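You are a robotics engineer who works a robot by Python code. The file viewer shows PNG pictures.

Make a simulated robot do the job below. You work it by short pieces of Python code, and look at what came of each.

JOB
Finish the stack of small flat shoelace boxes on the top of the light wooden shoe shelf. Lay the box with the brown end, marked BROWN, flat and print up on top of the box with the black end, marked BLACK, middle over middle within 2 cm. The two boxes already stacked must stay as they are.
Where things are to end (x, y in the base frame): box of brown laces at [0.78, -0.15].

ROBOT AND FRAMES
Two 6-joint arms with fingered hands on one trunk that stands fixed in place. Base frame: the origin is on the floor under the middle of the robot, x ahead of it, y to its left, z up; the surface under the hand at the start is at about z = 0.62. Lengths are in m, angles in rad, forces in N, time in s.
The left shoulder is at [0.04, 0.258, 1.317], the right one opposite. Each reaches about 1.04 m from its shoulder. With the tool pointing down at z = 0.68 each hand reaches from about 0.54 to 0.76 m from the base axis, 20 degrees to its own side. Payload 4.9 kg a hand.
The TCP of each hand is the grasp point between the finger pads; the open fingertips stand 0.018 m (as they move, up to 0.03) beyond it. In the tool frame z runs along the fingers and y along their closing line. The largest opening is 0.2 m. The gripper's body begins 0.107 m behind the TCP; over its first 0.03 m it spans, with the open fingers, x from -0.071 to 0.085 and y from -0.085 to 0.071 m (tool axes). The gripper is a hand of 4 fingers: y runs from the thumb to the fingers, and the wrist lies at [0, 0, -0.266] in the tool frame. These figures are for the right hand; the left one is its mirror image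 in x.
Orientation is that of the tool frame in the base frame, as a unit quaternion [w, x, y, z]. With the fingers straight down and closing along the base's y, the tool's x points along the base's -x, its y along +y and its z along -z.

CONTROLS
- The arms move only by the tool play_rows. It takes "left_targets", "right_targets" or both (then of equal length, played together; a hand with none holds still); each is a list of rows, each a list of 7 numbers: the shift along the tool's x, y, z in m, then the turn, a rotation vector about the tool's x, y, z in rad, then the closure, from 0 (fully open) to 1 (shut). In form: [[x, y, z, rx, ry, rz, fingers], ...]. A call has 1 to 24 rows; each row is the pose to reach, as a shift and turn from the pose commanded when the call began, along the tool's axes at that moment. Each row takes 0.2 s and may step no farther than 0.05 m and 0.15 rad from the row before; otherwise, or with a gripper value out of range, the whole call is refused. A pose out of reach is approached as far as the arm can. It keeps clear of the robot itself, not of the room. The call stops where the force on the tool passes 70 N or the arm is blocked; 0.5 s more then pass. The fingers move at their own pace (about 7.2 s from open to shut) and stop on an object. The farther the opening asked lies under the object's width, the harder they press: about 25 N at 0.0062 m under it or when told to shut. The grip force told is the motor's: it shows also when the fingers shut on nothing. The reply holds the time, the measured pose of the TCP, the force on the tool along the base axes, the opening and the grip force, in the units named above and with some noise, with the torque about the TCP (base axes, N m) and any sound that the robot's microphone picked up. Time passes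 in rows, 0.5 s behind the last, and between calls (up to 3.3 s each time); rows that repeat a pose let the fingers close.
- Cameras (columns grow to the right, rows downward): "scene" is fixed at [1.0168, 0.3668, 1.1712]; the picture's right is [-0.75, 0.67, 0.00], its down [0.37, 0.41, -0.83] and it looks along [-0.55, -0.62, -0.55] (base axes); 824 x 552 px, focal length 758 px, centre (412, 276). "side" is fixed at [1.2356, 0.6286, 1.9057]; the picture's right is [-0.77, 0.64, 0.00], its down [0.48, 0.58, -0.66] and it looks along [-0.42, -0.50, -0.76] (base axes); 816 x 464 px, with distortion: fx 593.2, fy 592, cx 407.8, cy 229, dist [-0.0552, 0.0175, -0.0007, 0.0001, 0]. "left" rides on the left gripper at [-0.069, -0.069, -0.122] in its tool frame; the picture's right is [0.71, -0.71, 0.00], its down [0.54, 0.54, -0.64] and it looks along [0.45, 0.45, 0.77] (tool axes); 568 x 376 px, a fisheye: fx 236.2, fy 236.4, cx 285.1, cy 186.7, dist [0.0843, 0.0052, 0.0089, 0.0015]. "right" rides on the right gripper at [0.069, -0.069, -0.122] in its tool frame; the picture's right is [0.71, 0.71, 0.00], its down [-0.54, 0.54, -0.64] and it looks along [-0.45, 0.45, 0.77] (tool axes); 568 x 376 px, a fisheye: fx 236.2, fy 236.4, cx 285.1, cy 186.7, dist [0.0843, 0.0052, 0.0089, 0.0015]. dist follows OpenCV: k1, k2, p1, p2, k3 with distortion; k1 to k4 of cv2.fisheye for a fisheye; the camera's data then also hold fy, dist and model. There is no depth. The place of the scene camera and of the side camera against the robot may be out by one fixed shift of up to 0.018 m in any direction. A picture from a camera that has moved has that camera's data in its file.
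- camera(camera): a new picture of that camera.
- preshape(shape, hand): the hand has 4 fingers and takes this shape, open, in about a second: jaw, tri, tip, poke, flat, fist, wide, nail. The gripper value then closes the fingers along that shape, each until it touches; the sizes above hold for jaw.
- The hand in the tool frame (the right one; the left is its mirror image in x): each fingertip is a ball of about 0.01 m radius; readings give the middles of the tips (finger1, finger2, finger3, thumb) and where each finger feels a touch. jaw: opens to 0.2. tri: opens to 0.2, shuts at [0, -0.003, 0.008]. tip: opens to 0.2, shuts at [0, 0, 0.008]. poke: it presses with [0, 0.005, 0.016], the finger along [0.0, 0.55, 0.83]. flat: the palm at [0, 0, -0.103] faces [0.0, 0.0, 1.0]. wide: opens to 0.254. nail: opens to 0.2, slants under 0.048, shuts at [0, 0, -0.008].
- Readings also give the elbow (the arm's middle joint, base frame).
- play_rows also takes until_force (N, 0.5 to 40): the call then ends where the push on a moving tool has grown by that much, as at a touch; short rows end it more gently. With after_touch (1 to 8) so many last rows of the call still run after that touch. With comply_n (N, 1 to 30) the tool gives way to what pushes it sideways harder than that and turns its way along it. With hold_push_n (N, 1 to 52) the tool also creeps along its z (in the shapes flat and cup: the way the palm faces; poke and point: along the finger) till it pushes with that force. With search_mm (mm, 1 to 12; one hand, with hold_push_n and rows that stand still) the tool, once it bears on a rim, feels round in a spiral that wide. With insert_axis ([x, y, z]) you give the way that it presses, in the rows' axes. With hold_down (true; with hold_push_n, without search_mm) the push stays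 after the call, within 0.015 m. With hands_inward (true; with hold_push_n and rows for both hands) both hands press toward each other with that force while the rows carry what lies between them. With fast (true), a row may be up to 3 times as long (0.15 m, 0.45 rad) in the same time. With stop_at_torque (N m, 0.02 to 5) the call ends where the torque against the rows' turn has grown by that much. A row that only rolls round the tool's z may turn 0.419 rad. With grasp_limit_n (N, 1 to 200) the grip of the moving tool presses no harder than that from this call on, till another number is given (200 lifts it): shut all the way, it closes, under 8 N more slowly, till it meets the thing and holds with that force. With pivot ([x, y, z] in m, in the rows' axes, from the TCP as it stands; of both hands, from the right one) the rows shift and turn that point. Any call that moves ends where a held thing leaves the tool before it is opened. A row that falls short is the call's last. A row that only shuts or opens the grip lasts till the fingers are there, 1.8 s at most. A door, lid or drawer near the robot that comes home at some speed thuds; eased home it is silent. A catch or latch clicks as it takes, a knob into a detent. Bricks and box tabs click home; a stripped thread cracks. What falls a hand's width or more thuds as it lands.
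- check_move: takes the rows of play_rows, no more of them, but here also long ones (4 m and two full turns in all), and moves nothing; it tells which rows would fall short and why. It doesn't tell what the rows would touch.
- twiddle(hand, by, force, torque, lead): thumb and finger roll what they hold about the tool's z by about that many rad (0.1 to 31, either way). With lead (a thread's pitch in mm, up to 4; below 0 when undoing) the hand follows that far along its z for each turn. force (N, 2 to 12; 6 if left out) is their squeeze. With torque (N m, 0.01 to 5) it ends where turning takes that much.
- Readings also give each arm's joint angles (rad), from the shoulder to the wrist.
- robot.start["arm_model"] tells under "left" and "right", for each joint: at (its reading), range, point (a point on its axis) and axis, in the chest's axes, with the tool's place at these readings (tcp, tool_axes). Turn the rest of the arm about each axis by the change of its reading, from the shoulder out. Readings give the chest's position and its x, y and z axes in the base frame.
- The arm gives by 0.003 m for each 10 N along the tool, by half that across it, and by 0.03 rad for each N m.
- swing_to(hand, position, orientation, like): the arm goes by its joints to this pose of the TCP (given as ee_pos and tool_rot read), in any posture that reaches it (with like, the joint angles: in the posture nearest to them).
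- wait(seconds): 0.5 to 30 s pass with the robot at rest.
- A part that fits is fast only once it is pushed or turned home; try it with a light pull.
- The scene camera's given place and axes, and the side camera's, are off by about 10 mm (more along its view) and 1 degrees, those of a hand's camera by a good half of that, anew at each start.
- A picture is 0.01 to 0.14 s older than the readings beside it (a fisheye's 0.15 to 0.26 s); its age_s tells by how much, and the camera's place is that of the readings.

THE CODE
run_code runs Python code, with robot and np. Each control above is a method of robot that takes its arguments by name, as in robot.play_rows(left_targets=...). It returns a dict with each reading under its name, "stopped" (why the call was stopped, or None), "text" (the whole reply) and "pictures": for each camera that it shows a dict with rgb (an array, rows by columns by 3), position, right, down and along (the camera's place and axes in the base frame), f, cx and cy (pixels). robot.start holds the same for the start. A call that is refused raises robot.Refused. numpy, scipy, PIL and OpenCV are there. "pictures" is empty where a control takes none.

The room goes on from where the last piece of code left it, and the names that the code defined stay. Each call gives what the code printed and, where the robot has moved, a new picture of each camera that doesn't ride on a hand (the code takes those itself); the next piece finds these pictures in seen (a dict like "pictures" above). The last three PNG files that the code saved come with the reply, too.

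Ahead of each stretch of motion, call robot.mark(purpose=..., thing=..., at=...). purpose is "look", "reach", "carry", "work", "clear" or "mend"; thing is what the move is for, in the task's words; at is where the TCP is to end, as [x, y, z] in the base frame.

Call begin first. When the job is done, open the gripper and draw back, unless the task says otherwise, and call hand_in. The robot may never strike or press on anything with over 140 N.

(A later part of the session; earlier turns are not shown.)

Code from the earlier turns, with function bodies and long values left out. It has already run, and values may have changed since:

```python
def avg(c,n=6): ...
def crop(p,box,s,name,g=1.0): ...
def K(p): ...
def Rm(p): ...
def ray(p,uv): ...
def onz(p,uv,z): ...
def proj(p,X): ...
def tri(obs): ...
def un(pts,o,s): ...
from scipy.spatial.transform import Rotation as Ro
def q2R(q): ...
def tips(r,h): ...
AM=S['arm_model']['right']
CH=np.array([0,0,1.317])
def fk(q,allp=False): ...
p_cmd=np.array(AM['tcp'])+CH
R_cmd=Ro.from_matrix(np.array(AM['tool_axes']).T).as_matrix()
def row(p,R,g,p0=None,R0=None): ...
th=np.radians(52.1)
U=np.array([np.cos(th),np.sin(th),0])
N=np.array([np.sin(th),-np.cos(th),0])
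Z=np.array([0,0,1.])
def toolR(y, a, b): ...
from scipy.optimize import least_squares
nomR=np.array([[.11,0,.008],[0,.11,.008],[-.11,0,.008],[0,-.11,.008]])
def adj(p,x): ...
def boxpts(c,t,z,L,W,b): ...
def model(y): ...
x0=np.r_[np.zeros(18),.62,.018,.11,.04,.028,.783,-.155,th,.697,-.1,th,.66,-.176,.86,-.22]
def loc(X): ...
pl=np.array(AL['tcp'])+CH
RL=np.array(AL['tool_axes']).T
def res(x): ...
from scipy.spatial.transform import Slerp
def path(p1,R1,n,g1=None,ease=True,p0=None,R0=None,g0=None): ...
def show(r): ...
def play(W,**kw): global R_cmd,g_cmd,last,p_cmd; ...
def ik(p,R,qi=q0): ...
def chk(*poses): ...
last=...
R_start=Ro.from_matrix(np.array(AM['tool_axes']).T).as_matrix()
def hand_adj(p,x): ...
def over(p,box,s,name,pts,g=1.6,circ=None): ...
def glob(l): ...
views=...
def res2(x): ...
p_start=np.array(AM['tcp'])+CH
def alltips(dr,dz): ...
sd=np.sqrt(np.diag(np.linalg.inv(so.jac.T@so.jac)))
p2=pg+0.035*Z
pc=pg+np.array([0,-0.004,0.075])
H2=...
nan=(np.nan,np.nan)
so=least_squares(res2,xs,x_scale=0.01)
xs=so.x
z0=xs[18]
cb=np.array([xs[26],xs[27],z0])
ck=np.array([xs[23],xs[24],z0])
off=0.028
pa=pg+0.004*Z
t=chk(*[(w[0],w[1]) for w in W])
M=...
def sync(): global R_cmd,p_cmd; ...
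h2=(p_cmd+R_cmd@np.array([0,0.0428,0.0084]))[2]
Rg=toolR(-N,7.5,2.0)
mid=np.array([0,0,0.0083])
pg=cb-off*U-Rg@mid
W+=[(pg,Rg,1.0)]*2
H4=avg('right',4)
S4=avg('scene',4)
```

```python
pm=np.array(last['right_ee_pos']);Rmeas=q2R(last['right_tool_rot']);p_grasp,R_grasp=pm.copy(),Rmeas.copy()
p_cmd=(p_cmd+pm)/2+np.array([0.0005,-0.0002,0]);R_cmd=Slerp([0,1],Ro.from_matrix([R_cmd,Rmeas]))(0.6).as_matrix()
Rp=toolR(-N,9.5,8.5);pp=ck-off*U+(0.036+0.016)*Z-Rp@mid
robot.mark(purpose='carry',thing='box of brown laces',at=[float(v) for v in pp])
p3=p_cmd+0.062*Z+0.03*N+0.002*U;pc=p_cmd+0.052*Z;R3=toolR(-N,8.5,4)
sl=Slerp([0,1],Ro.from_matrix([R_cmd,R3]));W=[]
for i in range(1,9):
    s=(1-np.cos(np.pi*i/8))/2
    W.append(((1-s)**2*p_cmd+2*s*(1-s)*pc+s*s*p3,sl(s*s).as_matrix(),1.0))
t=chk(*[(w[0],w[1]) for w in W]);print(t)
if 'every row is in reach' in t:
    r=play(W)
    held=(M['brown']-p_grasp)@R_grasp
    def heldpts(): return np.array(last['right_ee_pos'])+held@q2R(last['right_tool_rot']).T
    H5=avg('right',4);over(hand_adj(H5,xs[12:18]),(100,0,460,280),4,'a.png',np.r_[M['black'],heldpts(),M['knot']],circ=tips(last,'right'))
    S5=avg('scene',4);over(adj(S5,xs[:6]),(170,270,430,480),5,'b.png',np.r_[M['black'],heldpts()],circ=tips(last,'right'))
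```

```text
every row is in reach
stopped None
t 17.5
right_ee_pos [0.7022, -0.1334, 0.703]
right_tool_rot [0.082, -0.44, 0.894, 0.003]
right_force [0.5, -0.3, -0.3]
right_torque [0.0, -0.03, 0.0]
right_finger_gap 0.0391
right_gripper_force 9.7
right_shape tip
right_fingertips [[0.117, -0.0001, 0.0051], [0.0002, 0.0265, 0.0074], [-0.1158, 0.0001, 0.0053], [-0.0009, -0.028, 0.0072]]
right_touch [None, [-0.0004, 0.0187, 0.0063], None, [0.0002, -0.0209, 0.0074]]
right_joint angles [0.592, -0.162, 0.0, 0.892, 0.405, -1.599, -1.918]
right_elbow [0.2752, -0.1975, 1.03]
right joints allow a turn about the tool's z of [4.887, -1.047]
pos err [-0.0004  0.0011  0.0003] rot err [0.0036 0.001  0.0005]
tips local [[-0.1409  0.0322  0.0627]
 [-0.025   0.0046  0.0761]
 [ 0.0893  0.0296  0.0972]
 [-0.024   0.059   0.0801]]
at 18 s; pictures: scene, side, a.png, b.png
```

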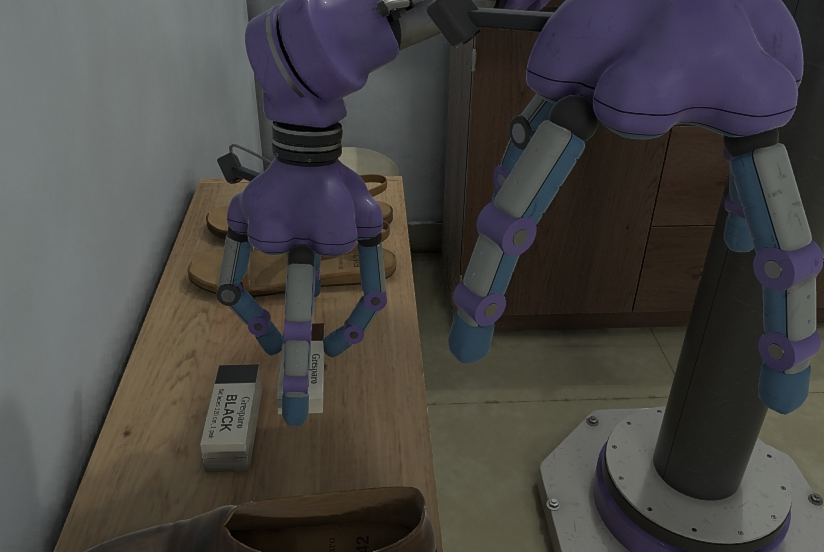

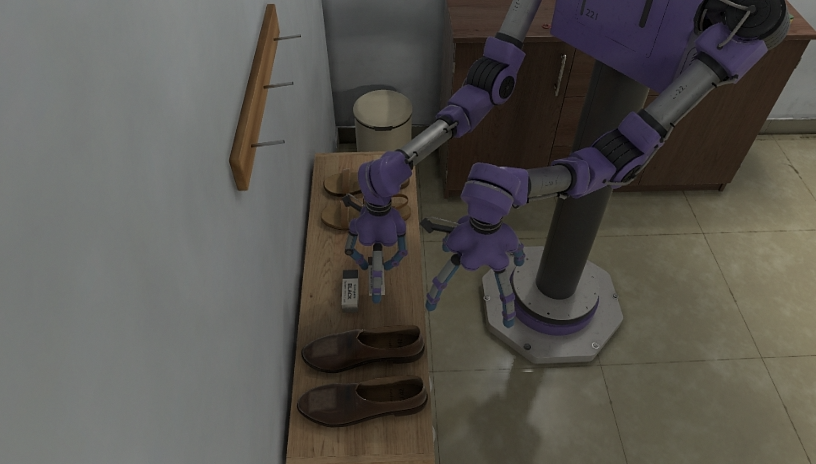

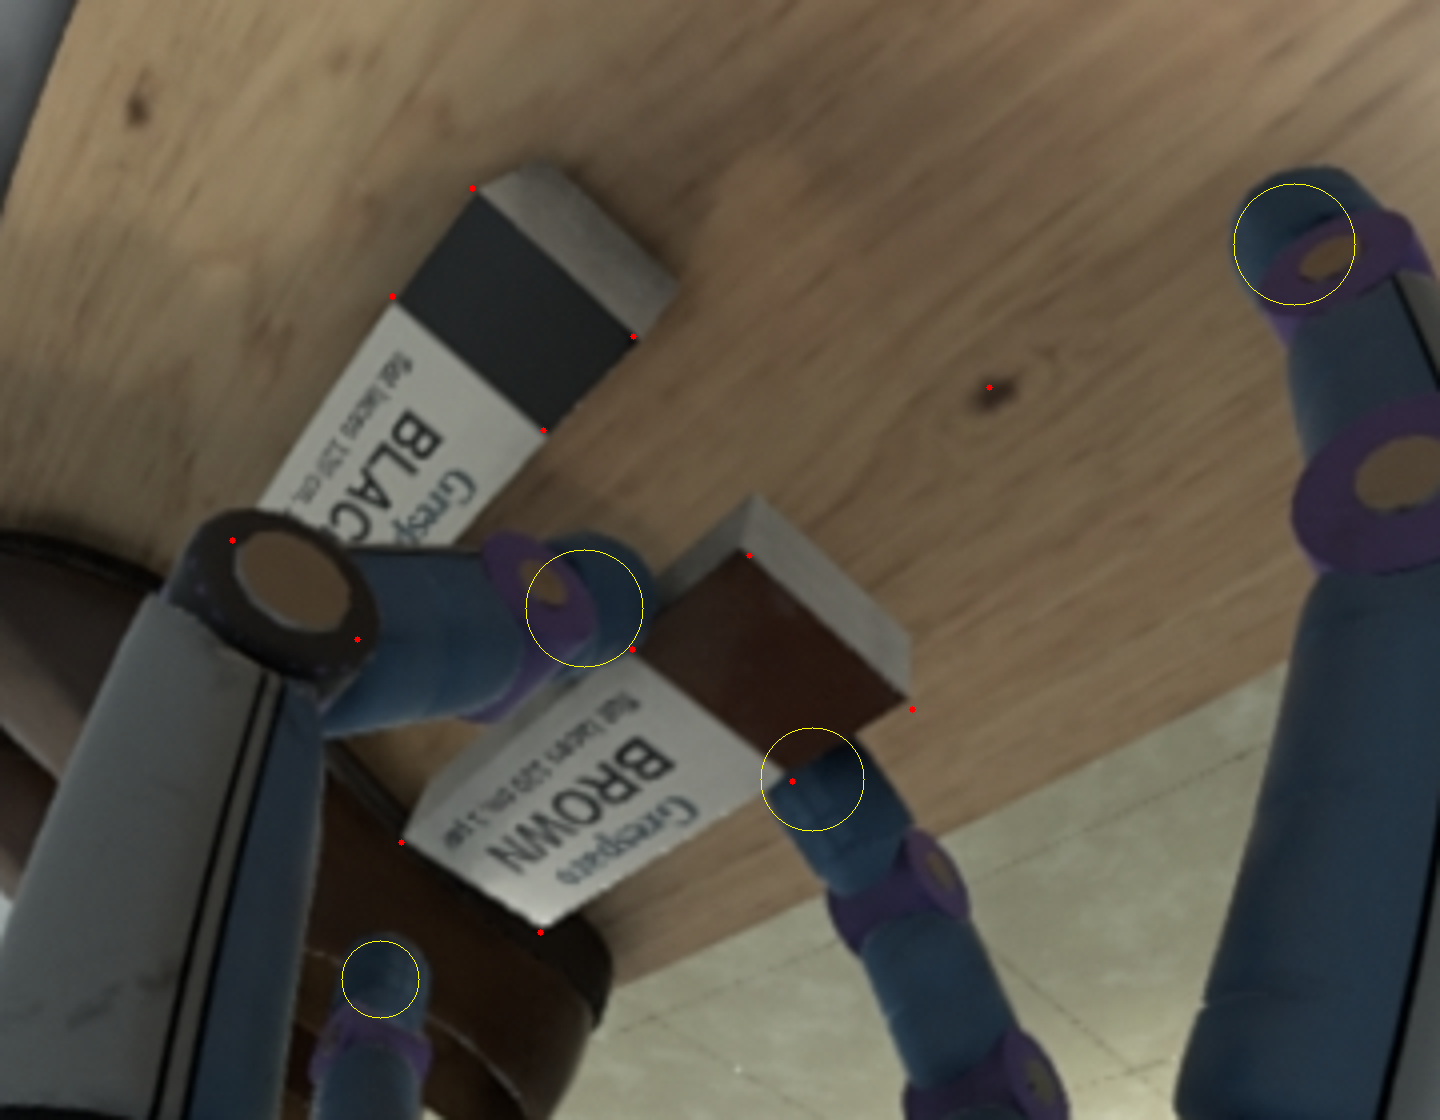

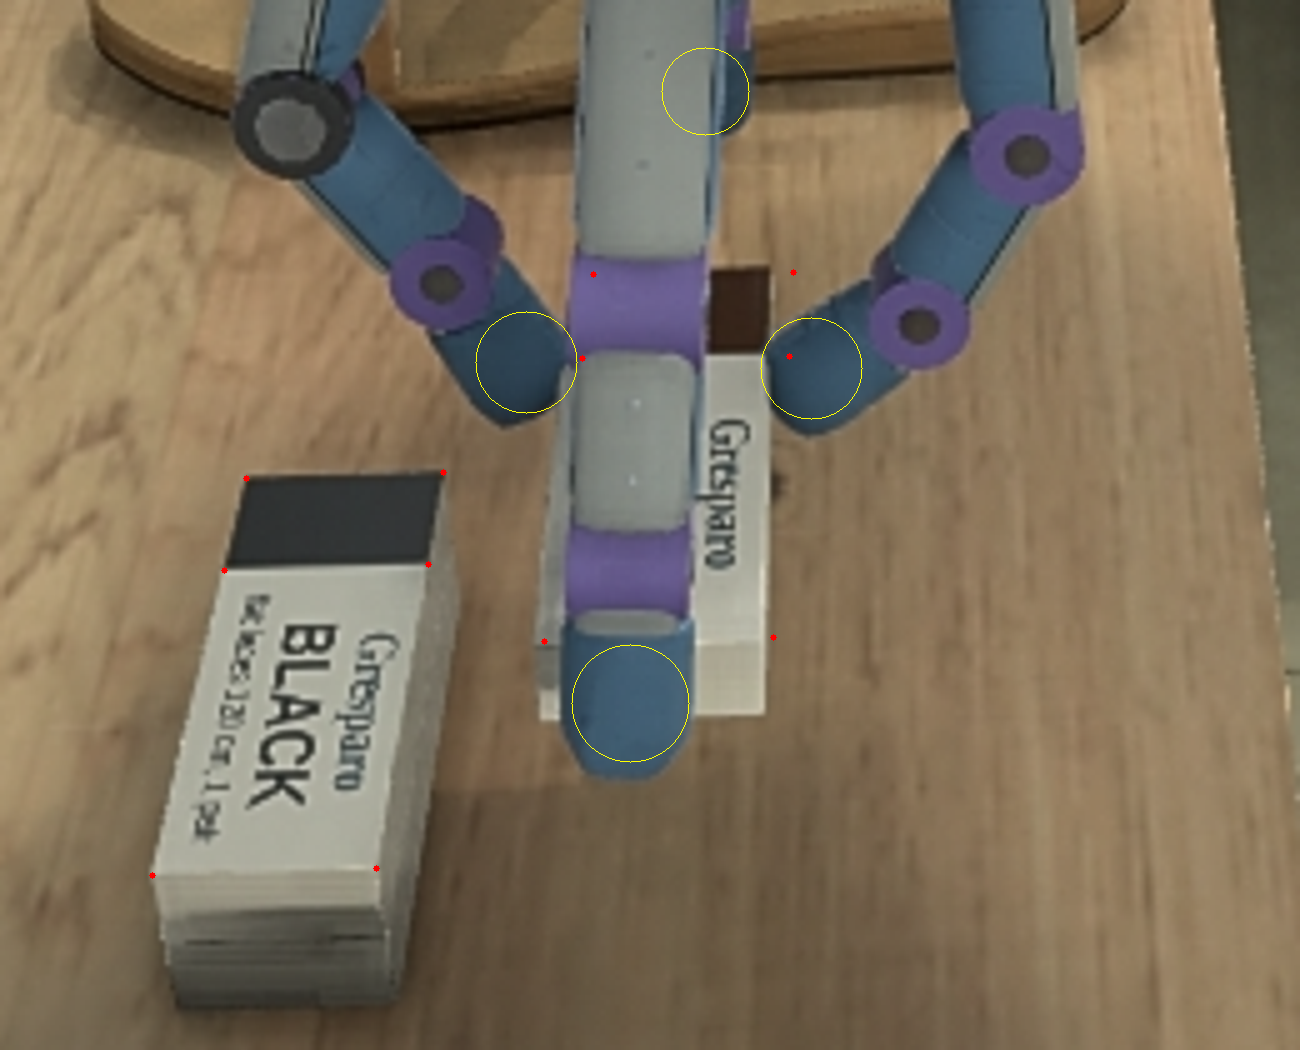

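```python
H6=avg('right',4);over(hand_adj(H6,xs[12:18]),(100,0,460,280),4,'a.png',M['knot'],circ=tips(last,'right'))
Hc=hand_adj(H5,xs[12:18]);Sc=adj(S5,xs[:6])
oh=un([(742,547),(908,699),(632,651),(786,773),(404,836),(543,929)],(100,0),4)
osn=un([nan,(770,266),nan,(769,353),(535,645),(765,640)],(170,270),5)
loc6=boxpts([0,0],np.pi/2,0,xs[20],xs[21],xs[22])[:,[1,0,2]]  # u,n,z
B=np.array([U,N,Z])
def bp(x,pts=loc6): return x[:3]+(pts@B)@Ro.from_rotvec(x[3:]@B).as_matrix().T
def f(x): return np.nan_to_num(np.r_[(proj(Hc,bp(x))-oh).ravel()/2,(proj(Sc,bp(x))-osn).ravel()])
s=least_squares(f,np.r_[heldpts()[[0,1,4,5]].mean(0),0,0,0]);xb=s.x
print(s.cost,loc(xb[:3]),np.degrees(xb[3:]),'predicted',loc(heldpts()[[0,1,4,5]].mean(0)));print(loc(bp(xb)))
pm=np.array(last['right_ee_pos']);Rmeas=q2R(last['right_tool_rot'])
bot=(bp(xb,loc6[[0,1,4,5]]-[0,0,0.018])-pm)@Rmeas
print('bottom in tool',bot);print('black',loc(ck),np.degrees(xs[25]-th))
def place(a,b,short=0.0):
    R=toolR(-N,a,b);d=R@(bot[2]+bot[3]-bot[0]-bot[1]);R=Ro.from_rotvec([0,0,xs[25]-np.arctan2(d[1],d[0])]).as_matrix()@R
    Q=bot@R.T;p=ck-Q.mean(0)-[short,0,0];p[2]=z0+0.0365-Q[:,2].min()
    return p,R,Q[:,2]-Q[:,2].min()
for a,b in [(8,8),(8,9),(8,10),(9,8),(9,9),(10,7),(10,8),(12,6)]:
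    p,R,hh=place(a,b,0.002);print(a,b,round(np.linalg.norm(p-0.2657*R[:,2]-np.array([0.04,-0.2581,1.317])),4),ik(p,R)[0][3].round(2),hh,chk((p,R))[:90])
```

```text
4.676660801175706 [0.0017 0.0307 0.0807] [-2.1202 -0.0247  1.2786] predicted [0.0025 0.0284 0.0806]
[[-0.0525  0.0516  0.0815]
 [-0.0534  0.0122  0.08  ]
 [-0.0246  0.051   0.0814]
 [-0.0255  0.0115  0.08  ]
 [ 0.0568  0.0492  0.0814]
 [ 0.0559  0.0097  0.0799]]
bottom in tool [[ 0.0297 -0.0202  0.0189]
 [ 0.0304  0.0193  0.0176]
 [-0.0784 -0.0178  0.0352]
 [-0.0777  0.0217  0.0339]]
black [0.0096 0.1009 0.    ] 0.19607448467773503
8 8 0.7705 0.36 [0.0059 0.0016 0.0043 0.    ] every row is in reach
8 9 0.7677 0.42 [0.0066 0.0016 0.005  0.    ] every row is in reach
8 10 0.765 0.47 [0.0074 0.0017 0.0057 0.    ] every row is in reach
9 8 0.7683 0.41 [0.0043 0.     0.0046 0.0003] every row is in reach
9 9 0.7656 0.46 [0.005  0.     0.0052 0.0002] every row is in reach
10 7 0.7682 0.41 [0.0037 0.     0.0059 0.0023] every row is in reach
10 8 0.7654 0.46 [0.0043 0.     0.0065 0.0022] every row is in reach
12 6 0.7655 0.46 [0.003  0.     0.0091 0.0061] every row is in reach
at 18 s; pictures: scene, side, a.png
```

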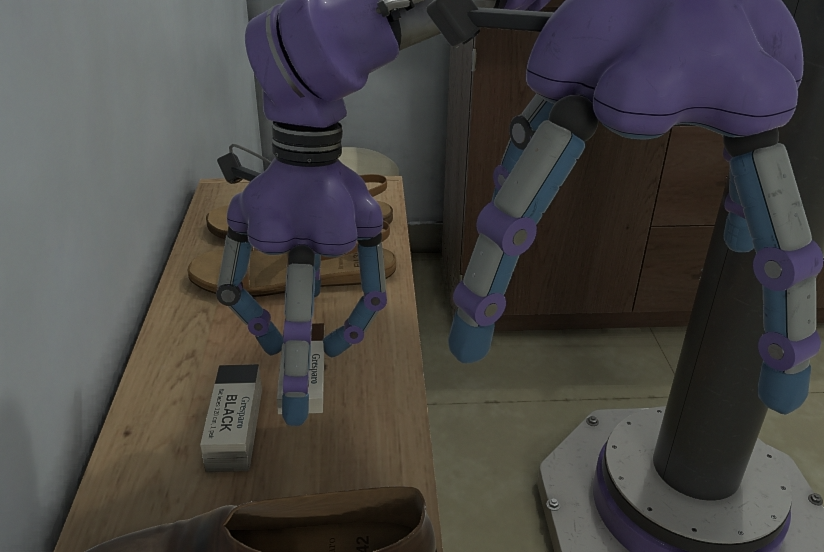

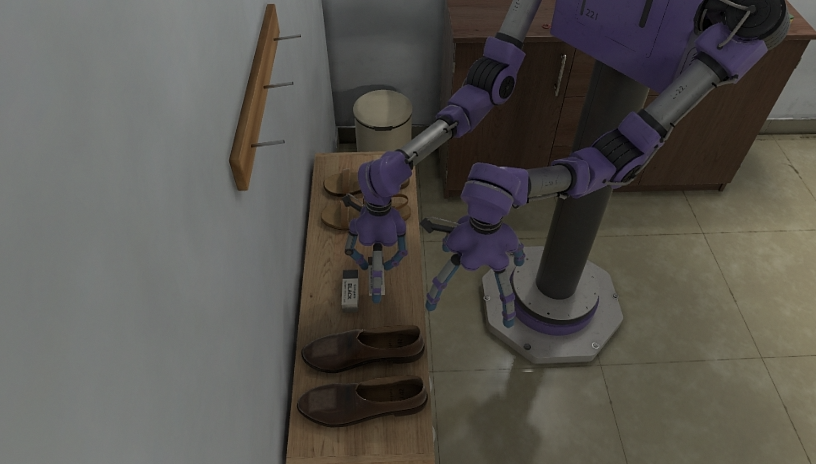

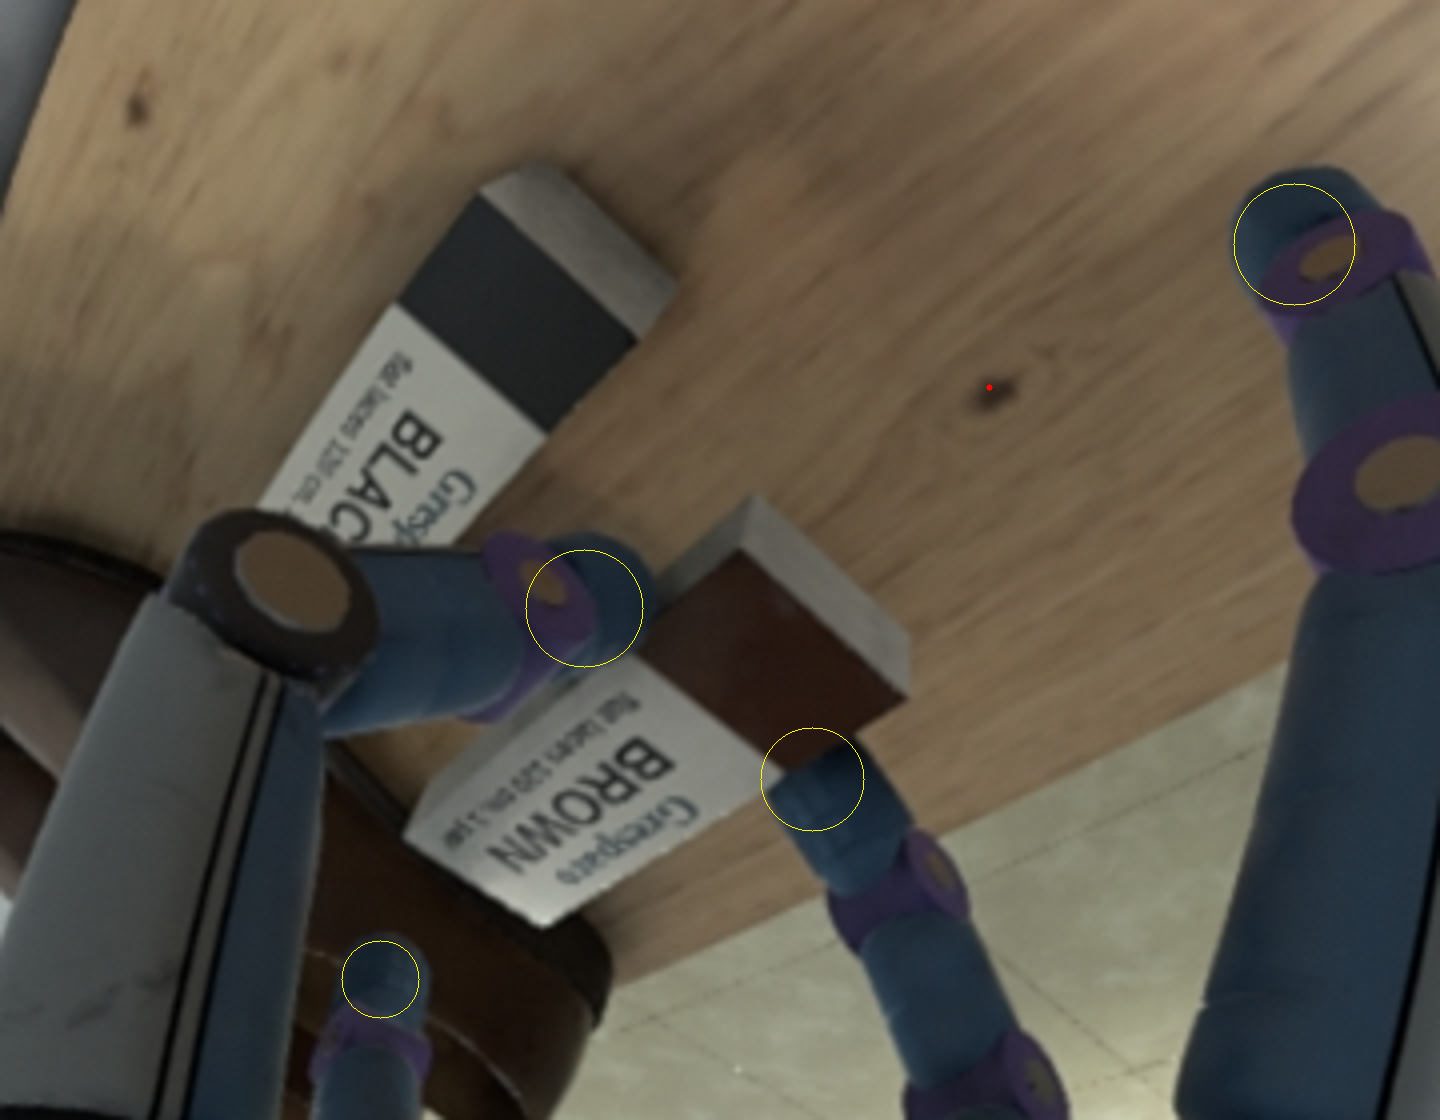

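```python
pp,Rp,hh=place(9.1,8.2);pp=pp+0.001*N
print(pp,hh,np.linalg.norm(pp-0.2657*Rp[:,2]-np.array([0.04,-0.2581,1.317])))
robot.mark(purpose='carry',thing='box of brown laces',at=[float(v) for v in pp])
p4=pp+0.009*Z;pc=np.r_[(pp-0.006*N)[:2],p_cmd[2]+0.003]
sl=Slerp([0,1],Ro.from_matrix([R_cmd,Rp]));W=[]
for i in range(1,10):
    s=(1-np.cos(np.pi*i/9))/2
    W.append(((1-s)**2*p_cmd+2*s*(1-s)*pc+s*s*p4,sl(1-(1-s)**2).as_matrix(),1.0))
t=chk(*[(w[0],w[1]) for w in W],(pp-0.002*Z,Rp));print(t)
if 'every row is in reach' in t:
    top=(bp(xb)-pm)@Rmeas
    r=play(W)
    def now(X): return np.array(last['right_ee_pos'])+X@q2R(last['right_tool_rot']).T
    print(loc(now(bot)));print(loc(M['black'][[0,1,4,5]]))
    H7=avg('right',4);over(hand_adj(H7,xs[12:18]),(150,80,370,260),6,'a.png',np.r_[M['black'],now(top)])
    S7=avg('scene',4);over(adj(S7,xs[:6]),(150,320,310,485),7,'b.png',np.r_[M['black'],now(top),now(bot)])
```

```text
[ 0.7609 -0.1692  0.679 ] [0.0045 0.     0.005  0.0005] 0.7698119907211852
every row is in reach
stopped None
t 19.8
right_ee_pos [0.7606, -0.1677, 0.688]
right_tool_rot [0.103, -0.435, 0.894, -0.028]
right_force [0.6, -0.6, 0.0]
right_torque [-0.03, 0.0, -0.01]
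right_finger_gap 0.0391
right_gripper_force 9.6
right_shape tip
right_fingertips [[0.1146, -0.0008, 0.0056], [0.0002, 0.0265, 0.0074], [-0.1158, 0.0001, 0.0053], [-0.0009, -0.028, 0.0072]]
right_touch [None, [0.0005, 0.0188, 0.0072], None, [0.0003, -0.021, 0.0068]]
right_joint angles [0.819, -0.108, 0.0, 0.475, 0.3, -1.278, -2.028]
right_elbow [0.3347, -0.2186, 1.0868]
right joints allow a turn about the tool's z of [4.887, -0.873]
pos err [-0.0003  0.0015  0.    ] rot err [ 0.0056 -0.0007  0.005 ]
tips local [[-0.1294  0.1002  0.0465]
 [-0.0158  0.0725  0.0592]
 [ 0.098   0.0975  0.0835]
 [-0.0155  0.1265  0.0672]]
[[-0.0438  0.1206  0.0498]
 [-0.0441  0.0814  0.0454]
 [ 0.0656  0.1197  0.0508]
 [ 0.0653  0.0804  0.0465]]
[[-0.045   0.1209  0.0356]
 [-0.0451  0.0813  0.0356]
 [ 0.0644  0.1205  0.0356]
 [ 0.0642  0.081   0.0356]]
at 20 s; pictures: scene, side, a.png, b.png
```

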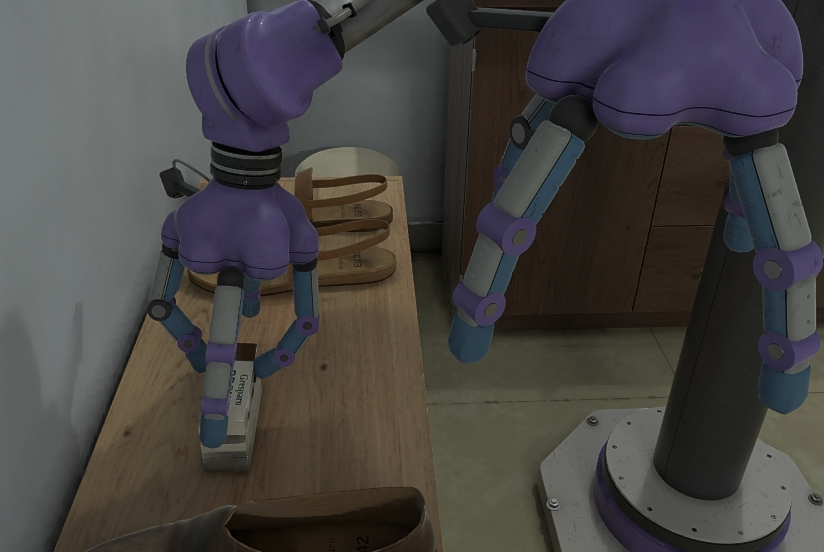

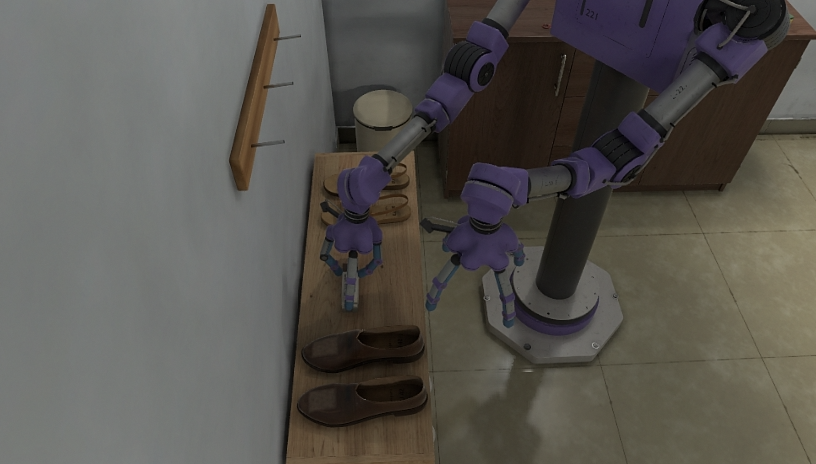

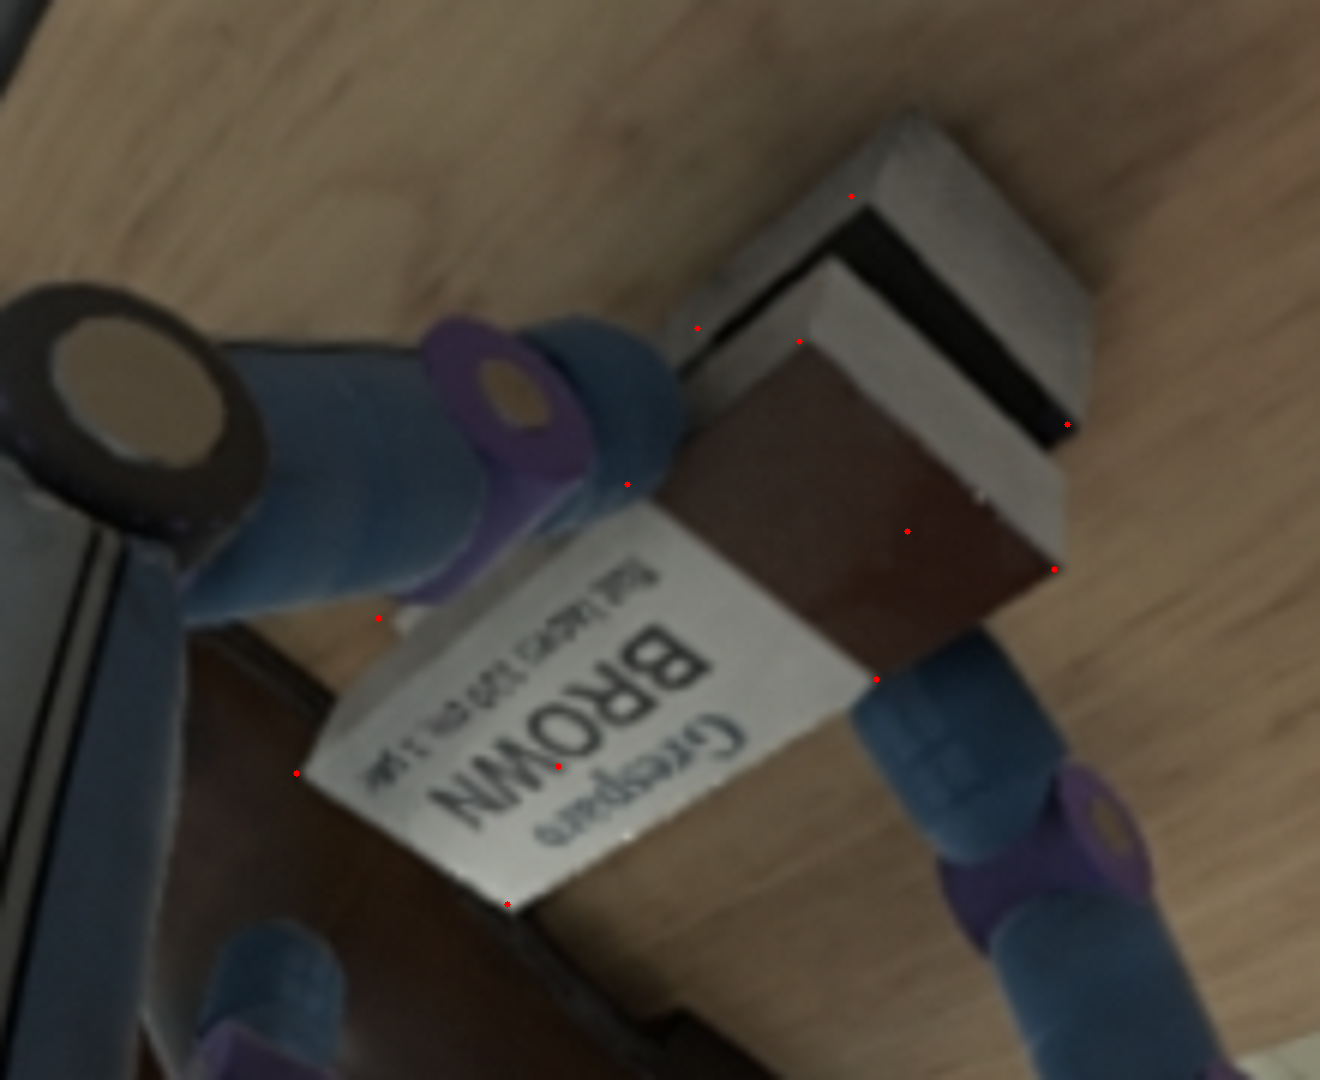

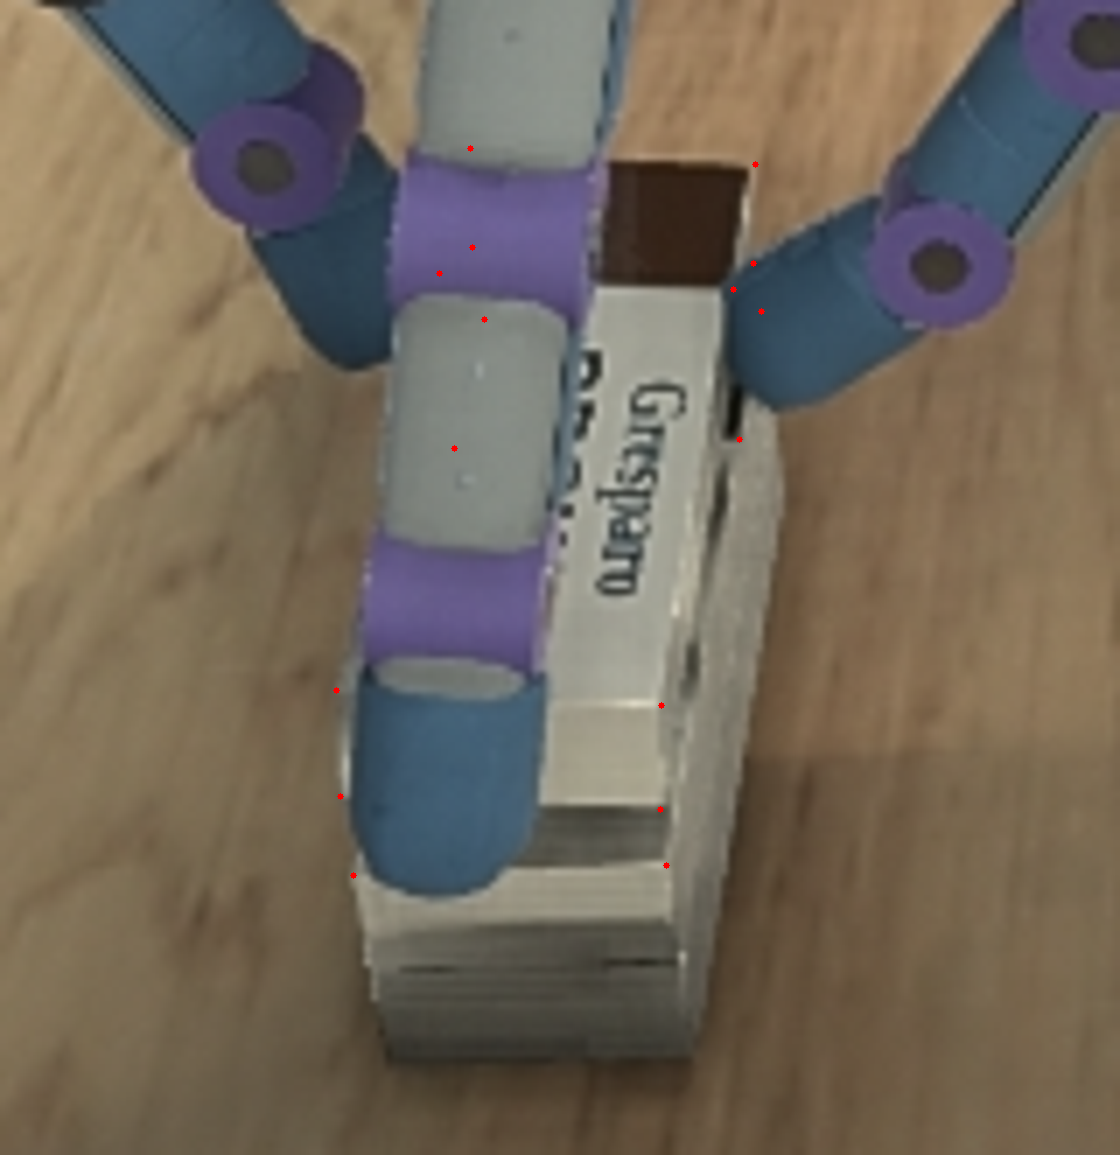

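```python
p0=p_cmd.copy()
W=[(p0-d*Z-0.0008*U*min(1,d/0.006),R_cmd,1.0) for d in [0.003,0.0058,0.0077,0.0088,0.0096,0.0102]]
r=play(W,until_force=1.5)
print(loc(now(bot)))
S8=avg('scene',4);over(adj(S8,xs[:6]),(150,320,310,485),7,'b.png',np.r_[M['black'][4:]])
```

```text
stopped None
t 21.4
right_ee_pos [0.7608, -0.1683, 0.6787]
right_tool_rot [0.103, -0.435, 0.894, -0.028]
right_force [-0.7, 0.9, 0.5]
right_torque [-0.01, 0.02, 0.0]
right_finger_gap 0.0391
right_gripper_force 10.0
right_shape tip
right_fingertips [[0.1146, -0.0008, 0.0056], [0.0002, 0.0265, 0.0074], [-0.1158, 0.0001, 0.0053], [-0.0009, -0.028, 0.0072]]
right_touch [None, [0.0005, 0.0196, 0.0074], None, [-0.0001, -0.0208, 0.0067]]
right_joint angles [0.857, -0.105, 0.0, 0.379, 0.279, -1.206, -2.051]
right_elbow [0.3437, -0.2206, 1.0994]
right joints allow a turn about the tool's z of [5.061, -0.873]
pos err [0.0004 0.0015 0.0009] rot err [ 0.0056 -0.0007  0.005 ]
tips local [[-0.1297  0.1007  0.0372]
 [-0.0161  0.0731  0.0499]
 [ 0.0977  0.098   0.0742]
 [-0.0159  0.127   0.0579]]
[[-0.0441  0.1212  0.0405]
 [-0.0444  0.0819  0.0361]
 [ 0.0652  0.1202  0.0415]
 [ 0.0649  0.081   0.0372]]
at 21 s; pictures: scene, side, b.png
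```

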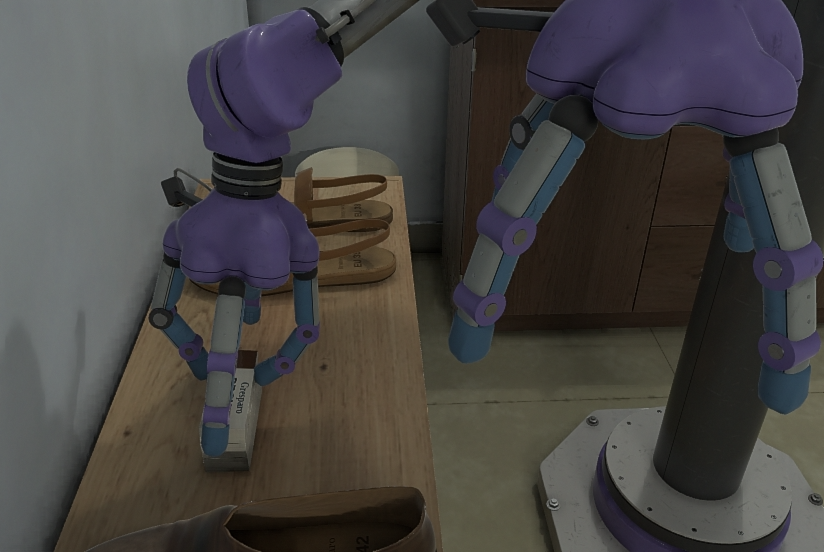

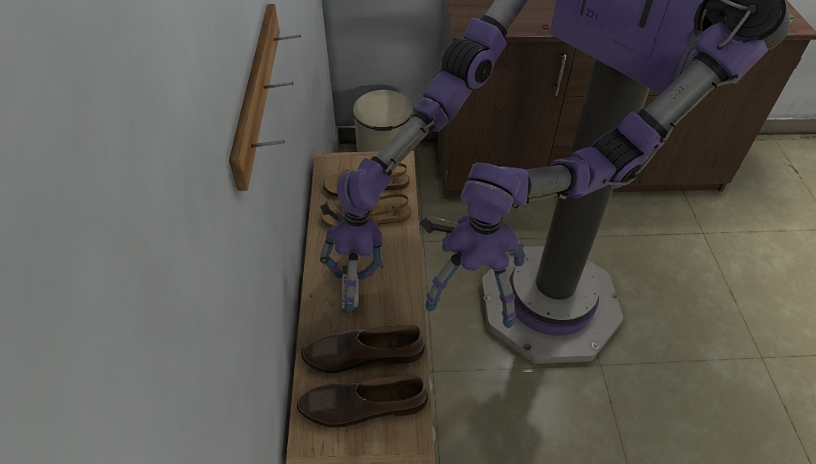

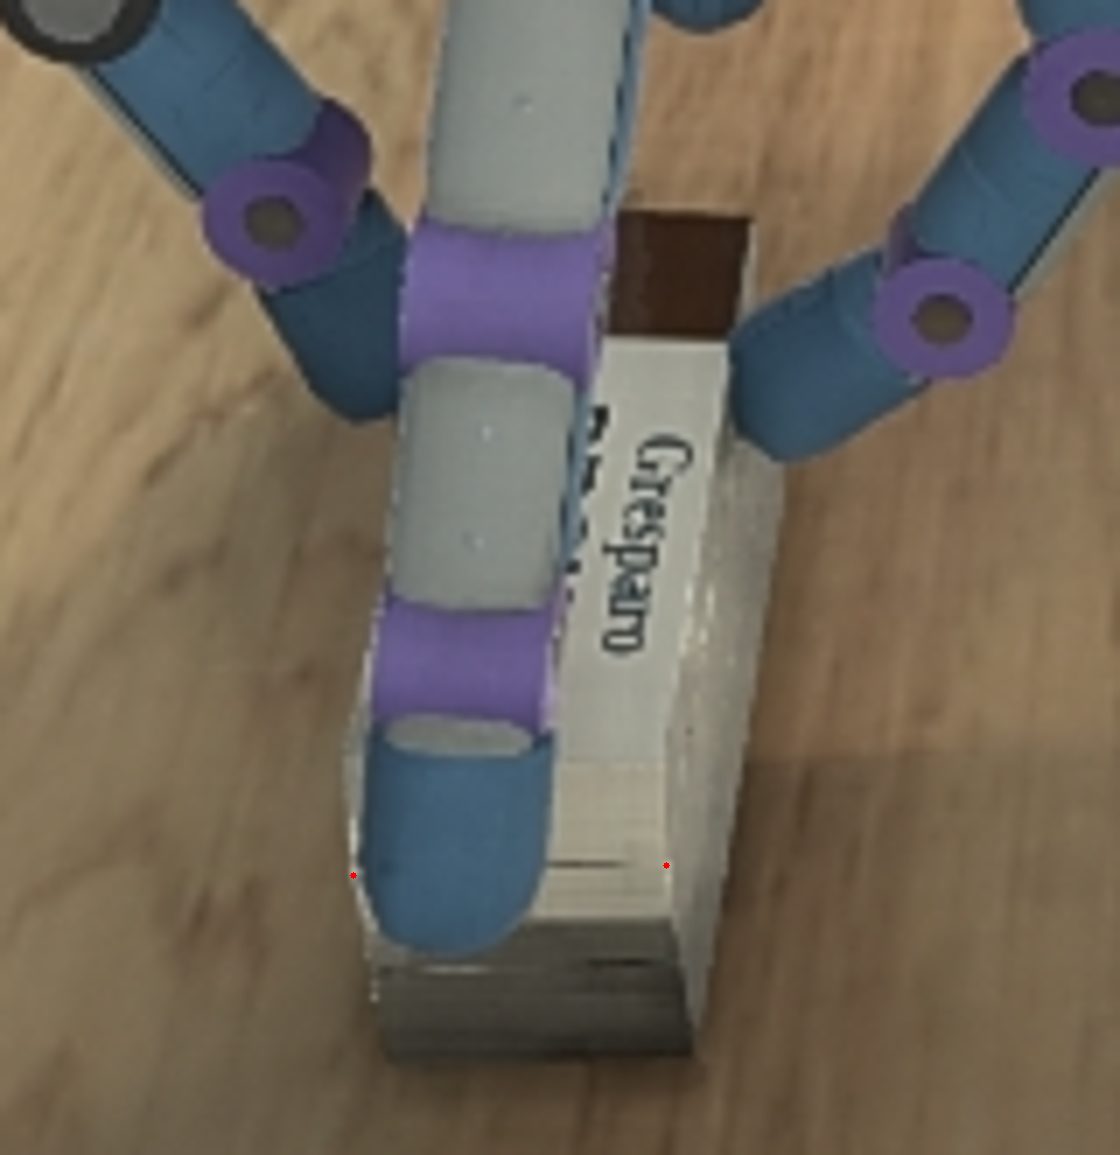

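```python
p5=p_cmd+np.array([-0.085,-0.04,0.15])
robot.mark(purpose='clear',thing='box of brown laces',at=[float(v) for v in p5])
r=play([(p_cmd,R_cmd,0.64)])
if r['right_finger_gap']>0.06 and not any(t is not None for t in (r.get('right_touch') or [])):
    pc=p_cmd+np.array([-0.008,-0.003,0.11]);W=[]
    for i in range(1,13):
        s=(1-np.cos(np.pi*i/12))/2
        W.append(((1-s)**2*p_cmd+2*s*(1-s)*pc+s*s*p5,R_cmd,0.64-0.34*i/12))
    t=chk(*[(w[0],w[1]) for w in W]);print(t)
    if 'every row is in reach' in t: r=play(W)
H9=avg('right',4);S9=avg('scene',4);D9=avg('side',4)
goal=M['black']+0.018*Z
over(hand_adj(H9,xs[12:18]),(130,50,330,220),6,'a.png',goal)
over(adj(S9,xs[:6]),(150,320,310,485),7,'b.png',np.r_[goal,M['black'][4:]])
over(adj(D9,xs[6:12]),(315,250,405,320),12,'c.png',goal)
```

```text
stopped None
t 22.9
right_ee_pos [0.7608, -0.1683, 0.6784]
right_tool_rot [0.103, -0.435, 0.894, -0.028]
right_force [0.5, 0.0, 0.0]
right_mean force [0.04, -0.15, 0.39]
right_torque [-0.02, 0.02, 0.0]
right_finger_gap 0.0739
right_gripper_force 0.1
right_shape tip
right_fingertips [[0.1448, 0.0006, -0.0121], [-0.0004, 0.046, 0.0084], [-0.1402, 0.0, -0.008], [-0.0001, -0.0463, 0.0079]]
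right_joint angles [0.855, -0.105, 0.0, 0.38, 0.279, -1.206, -2.051]
right_elbow [0.3437, -0.2206, 1.0994]
right joints allow a turn about the tool's z of [5.061, -0.873]
pos err [0.0004 0.0015 0.0006] rot err [ 0.0056 -0.0007  0.005 ]
tips local [[-0.1623  0.0971  0.0492]
 [-0.0151  0.0539  0.046 ]
 [ 0.1196  0.0961  0.0908]
 [-0.0168  0.1452  0.0593]]
every row is in reach
stopped None
t 25.8
right_ee_pos [0.6744, -0.2083, 0.8273]
right_tool_rot [0.104, -0.434, 0.894, -0.029]
right_force [0.4, 0.2, 0.4]
right_torque [0.02, 0.0, 0.01]
right_finger_gap 0.1388
right_gripper_force 0.1
right_shape tip
right_fingertips [[0.1451, 0.0006, -0.0143], [0.0004, 0.0804, 0.007], [-0.1462, 0.0001, -0.0137], [-0.0001, -0.0791, 0.0079]]
right_joint angles [0.449, -0.084, 0.0, 1.435, 0.651, -2.058, -1.763]
right_elbow [0.2311, -0.2259, 0.9983]
right joints allow a turn about the tool's z of [4.712, -1.222]
pos err [-0.001   0.0015 -0.0005] rot err [ 0.0049 -0.0035  0.0031]
tips local [[-0.2476  0.0529  0.2   ]
 [-0.1    -0.0239  0.1911]
 [ 0.04    0.0517  0.2464]
 [-0.1021  0.1341  0.213 ]]
at 26 s; pictures: scene, side, a.png, b.png, c.png
```

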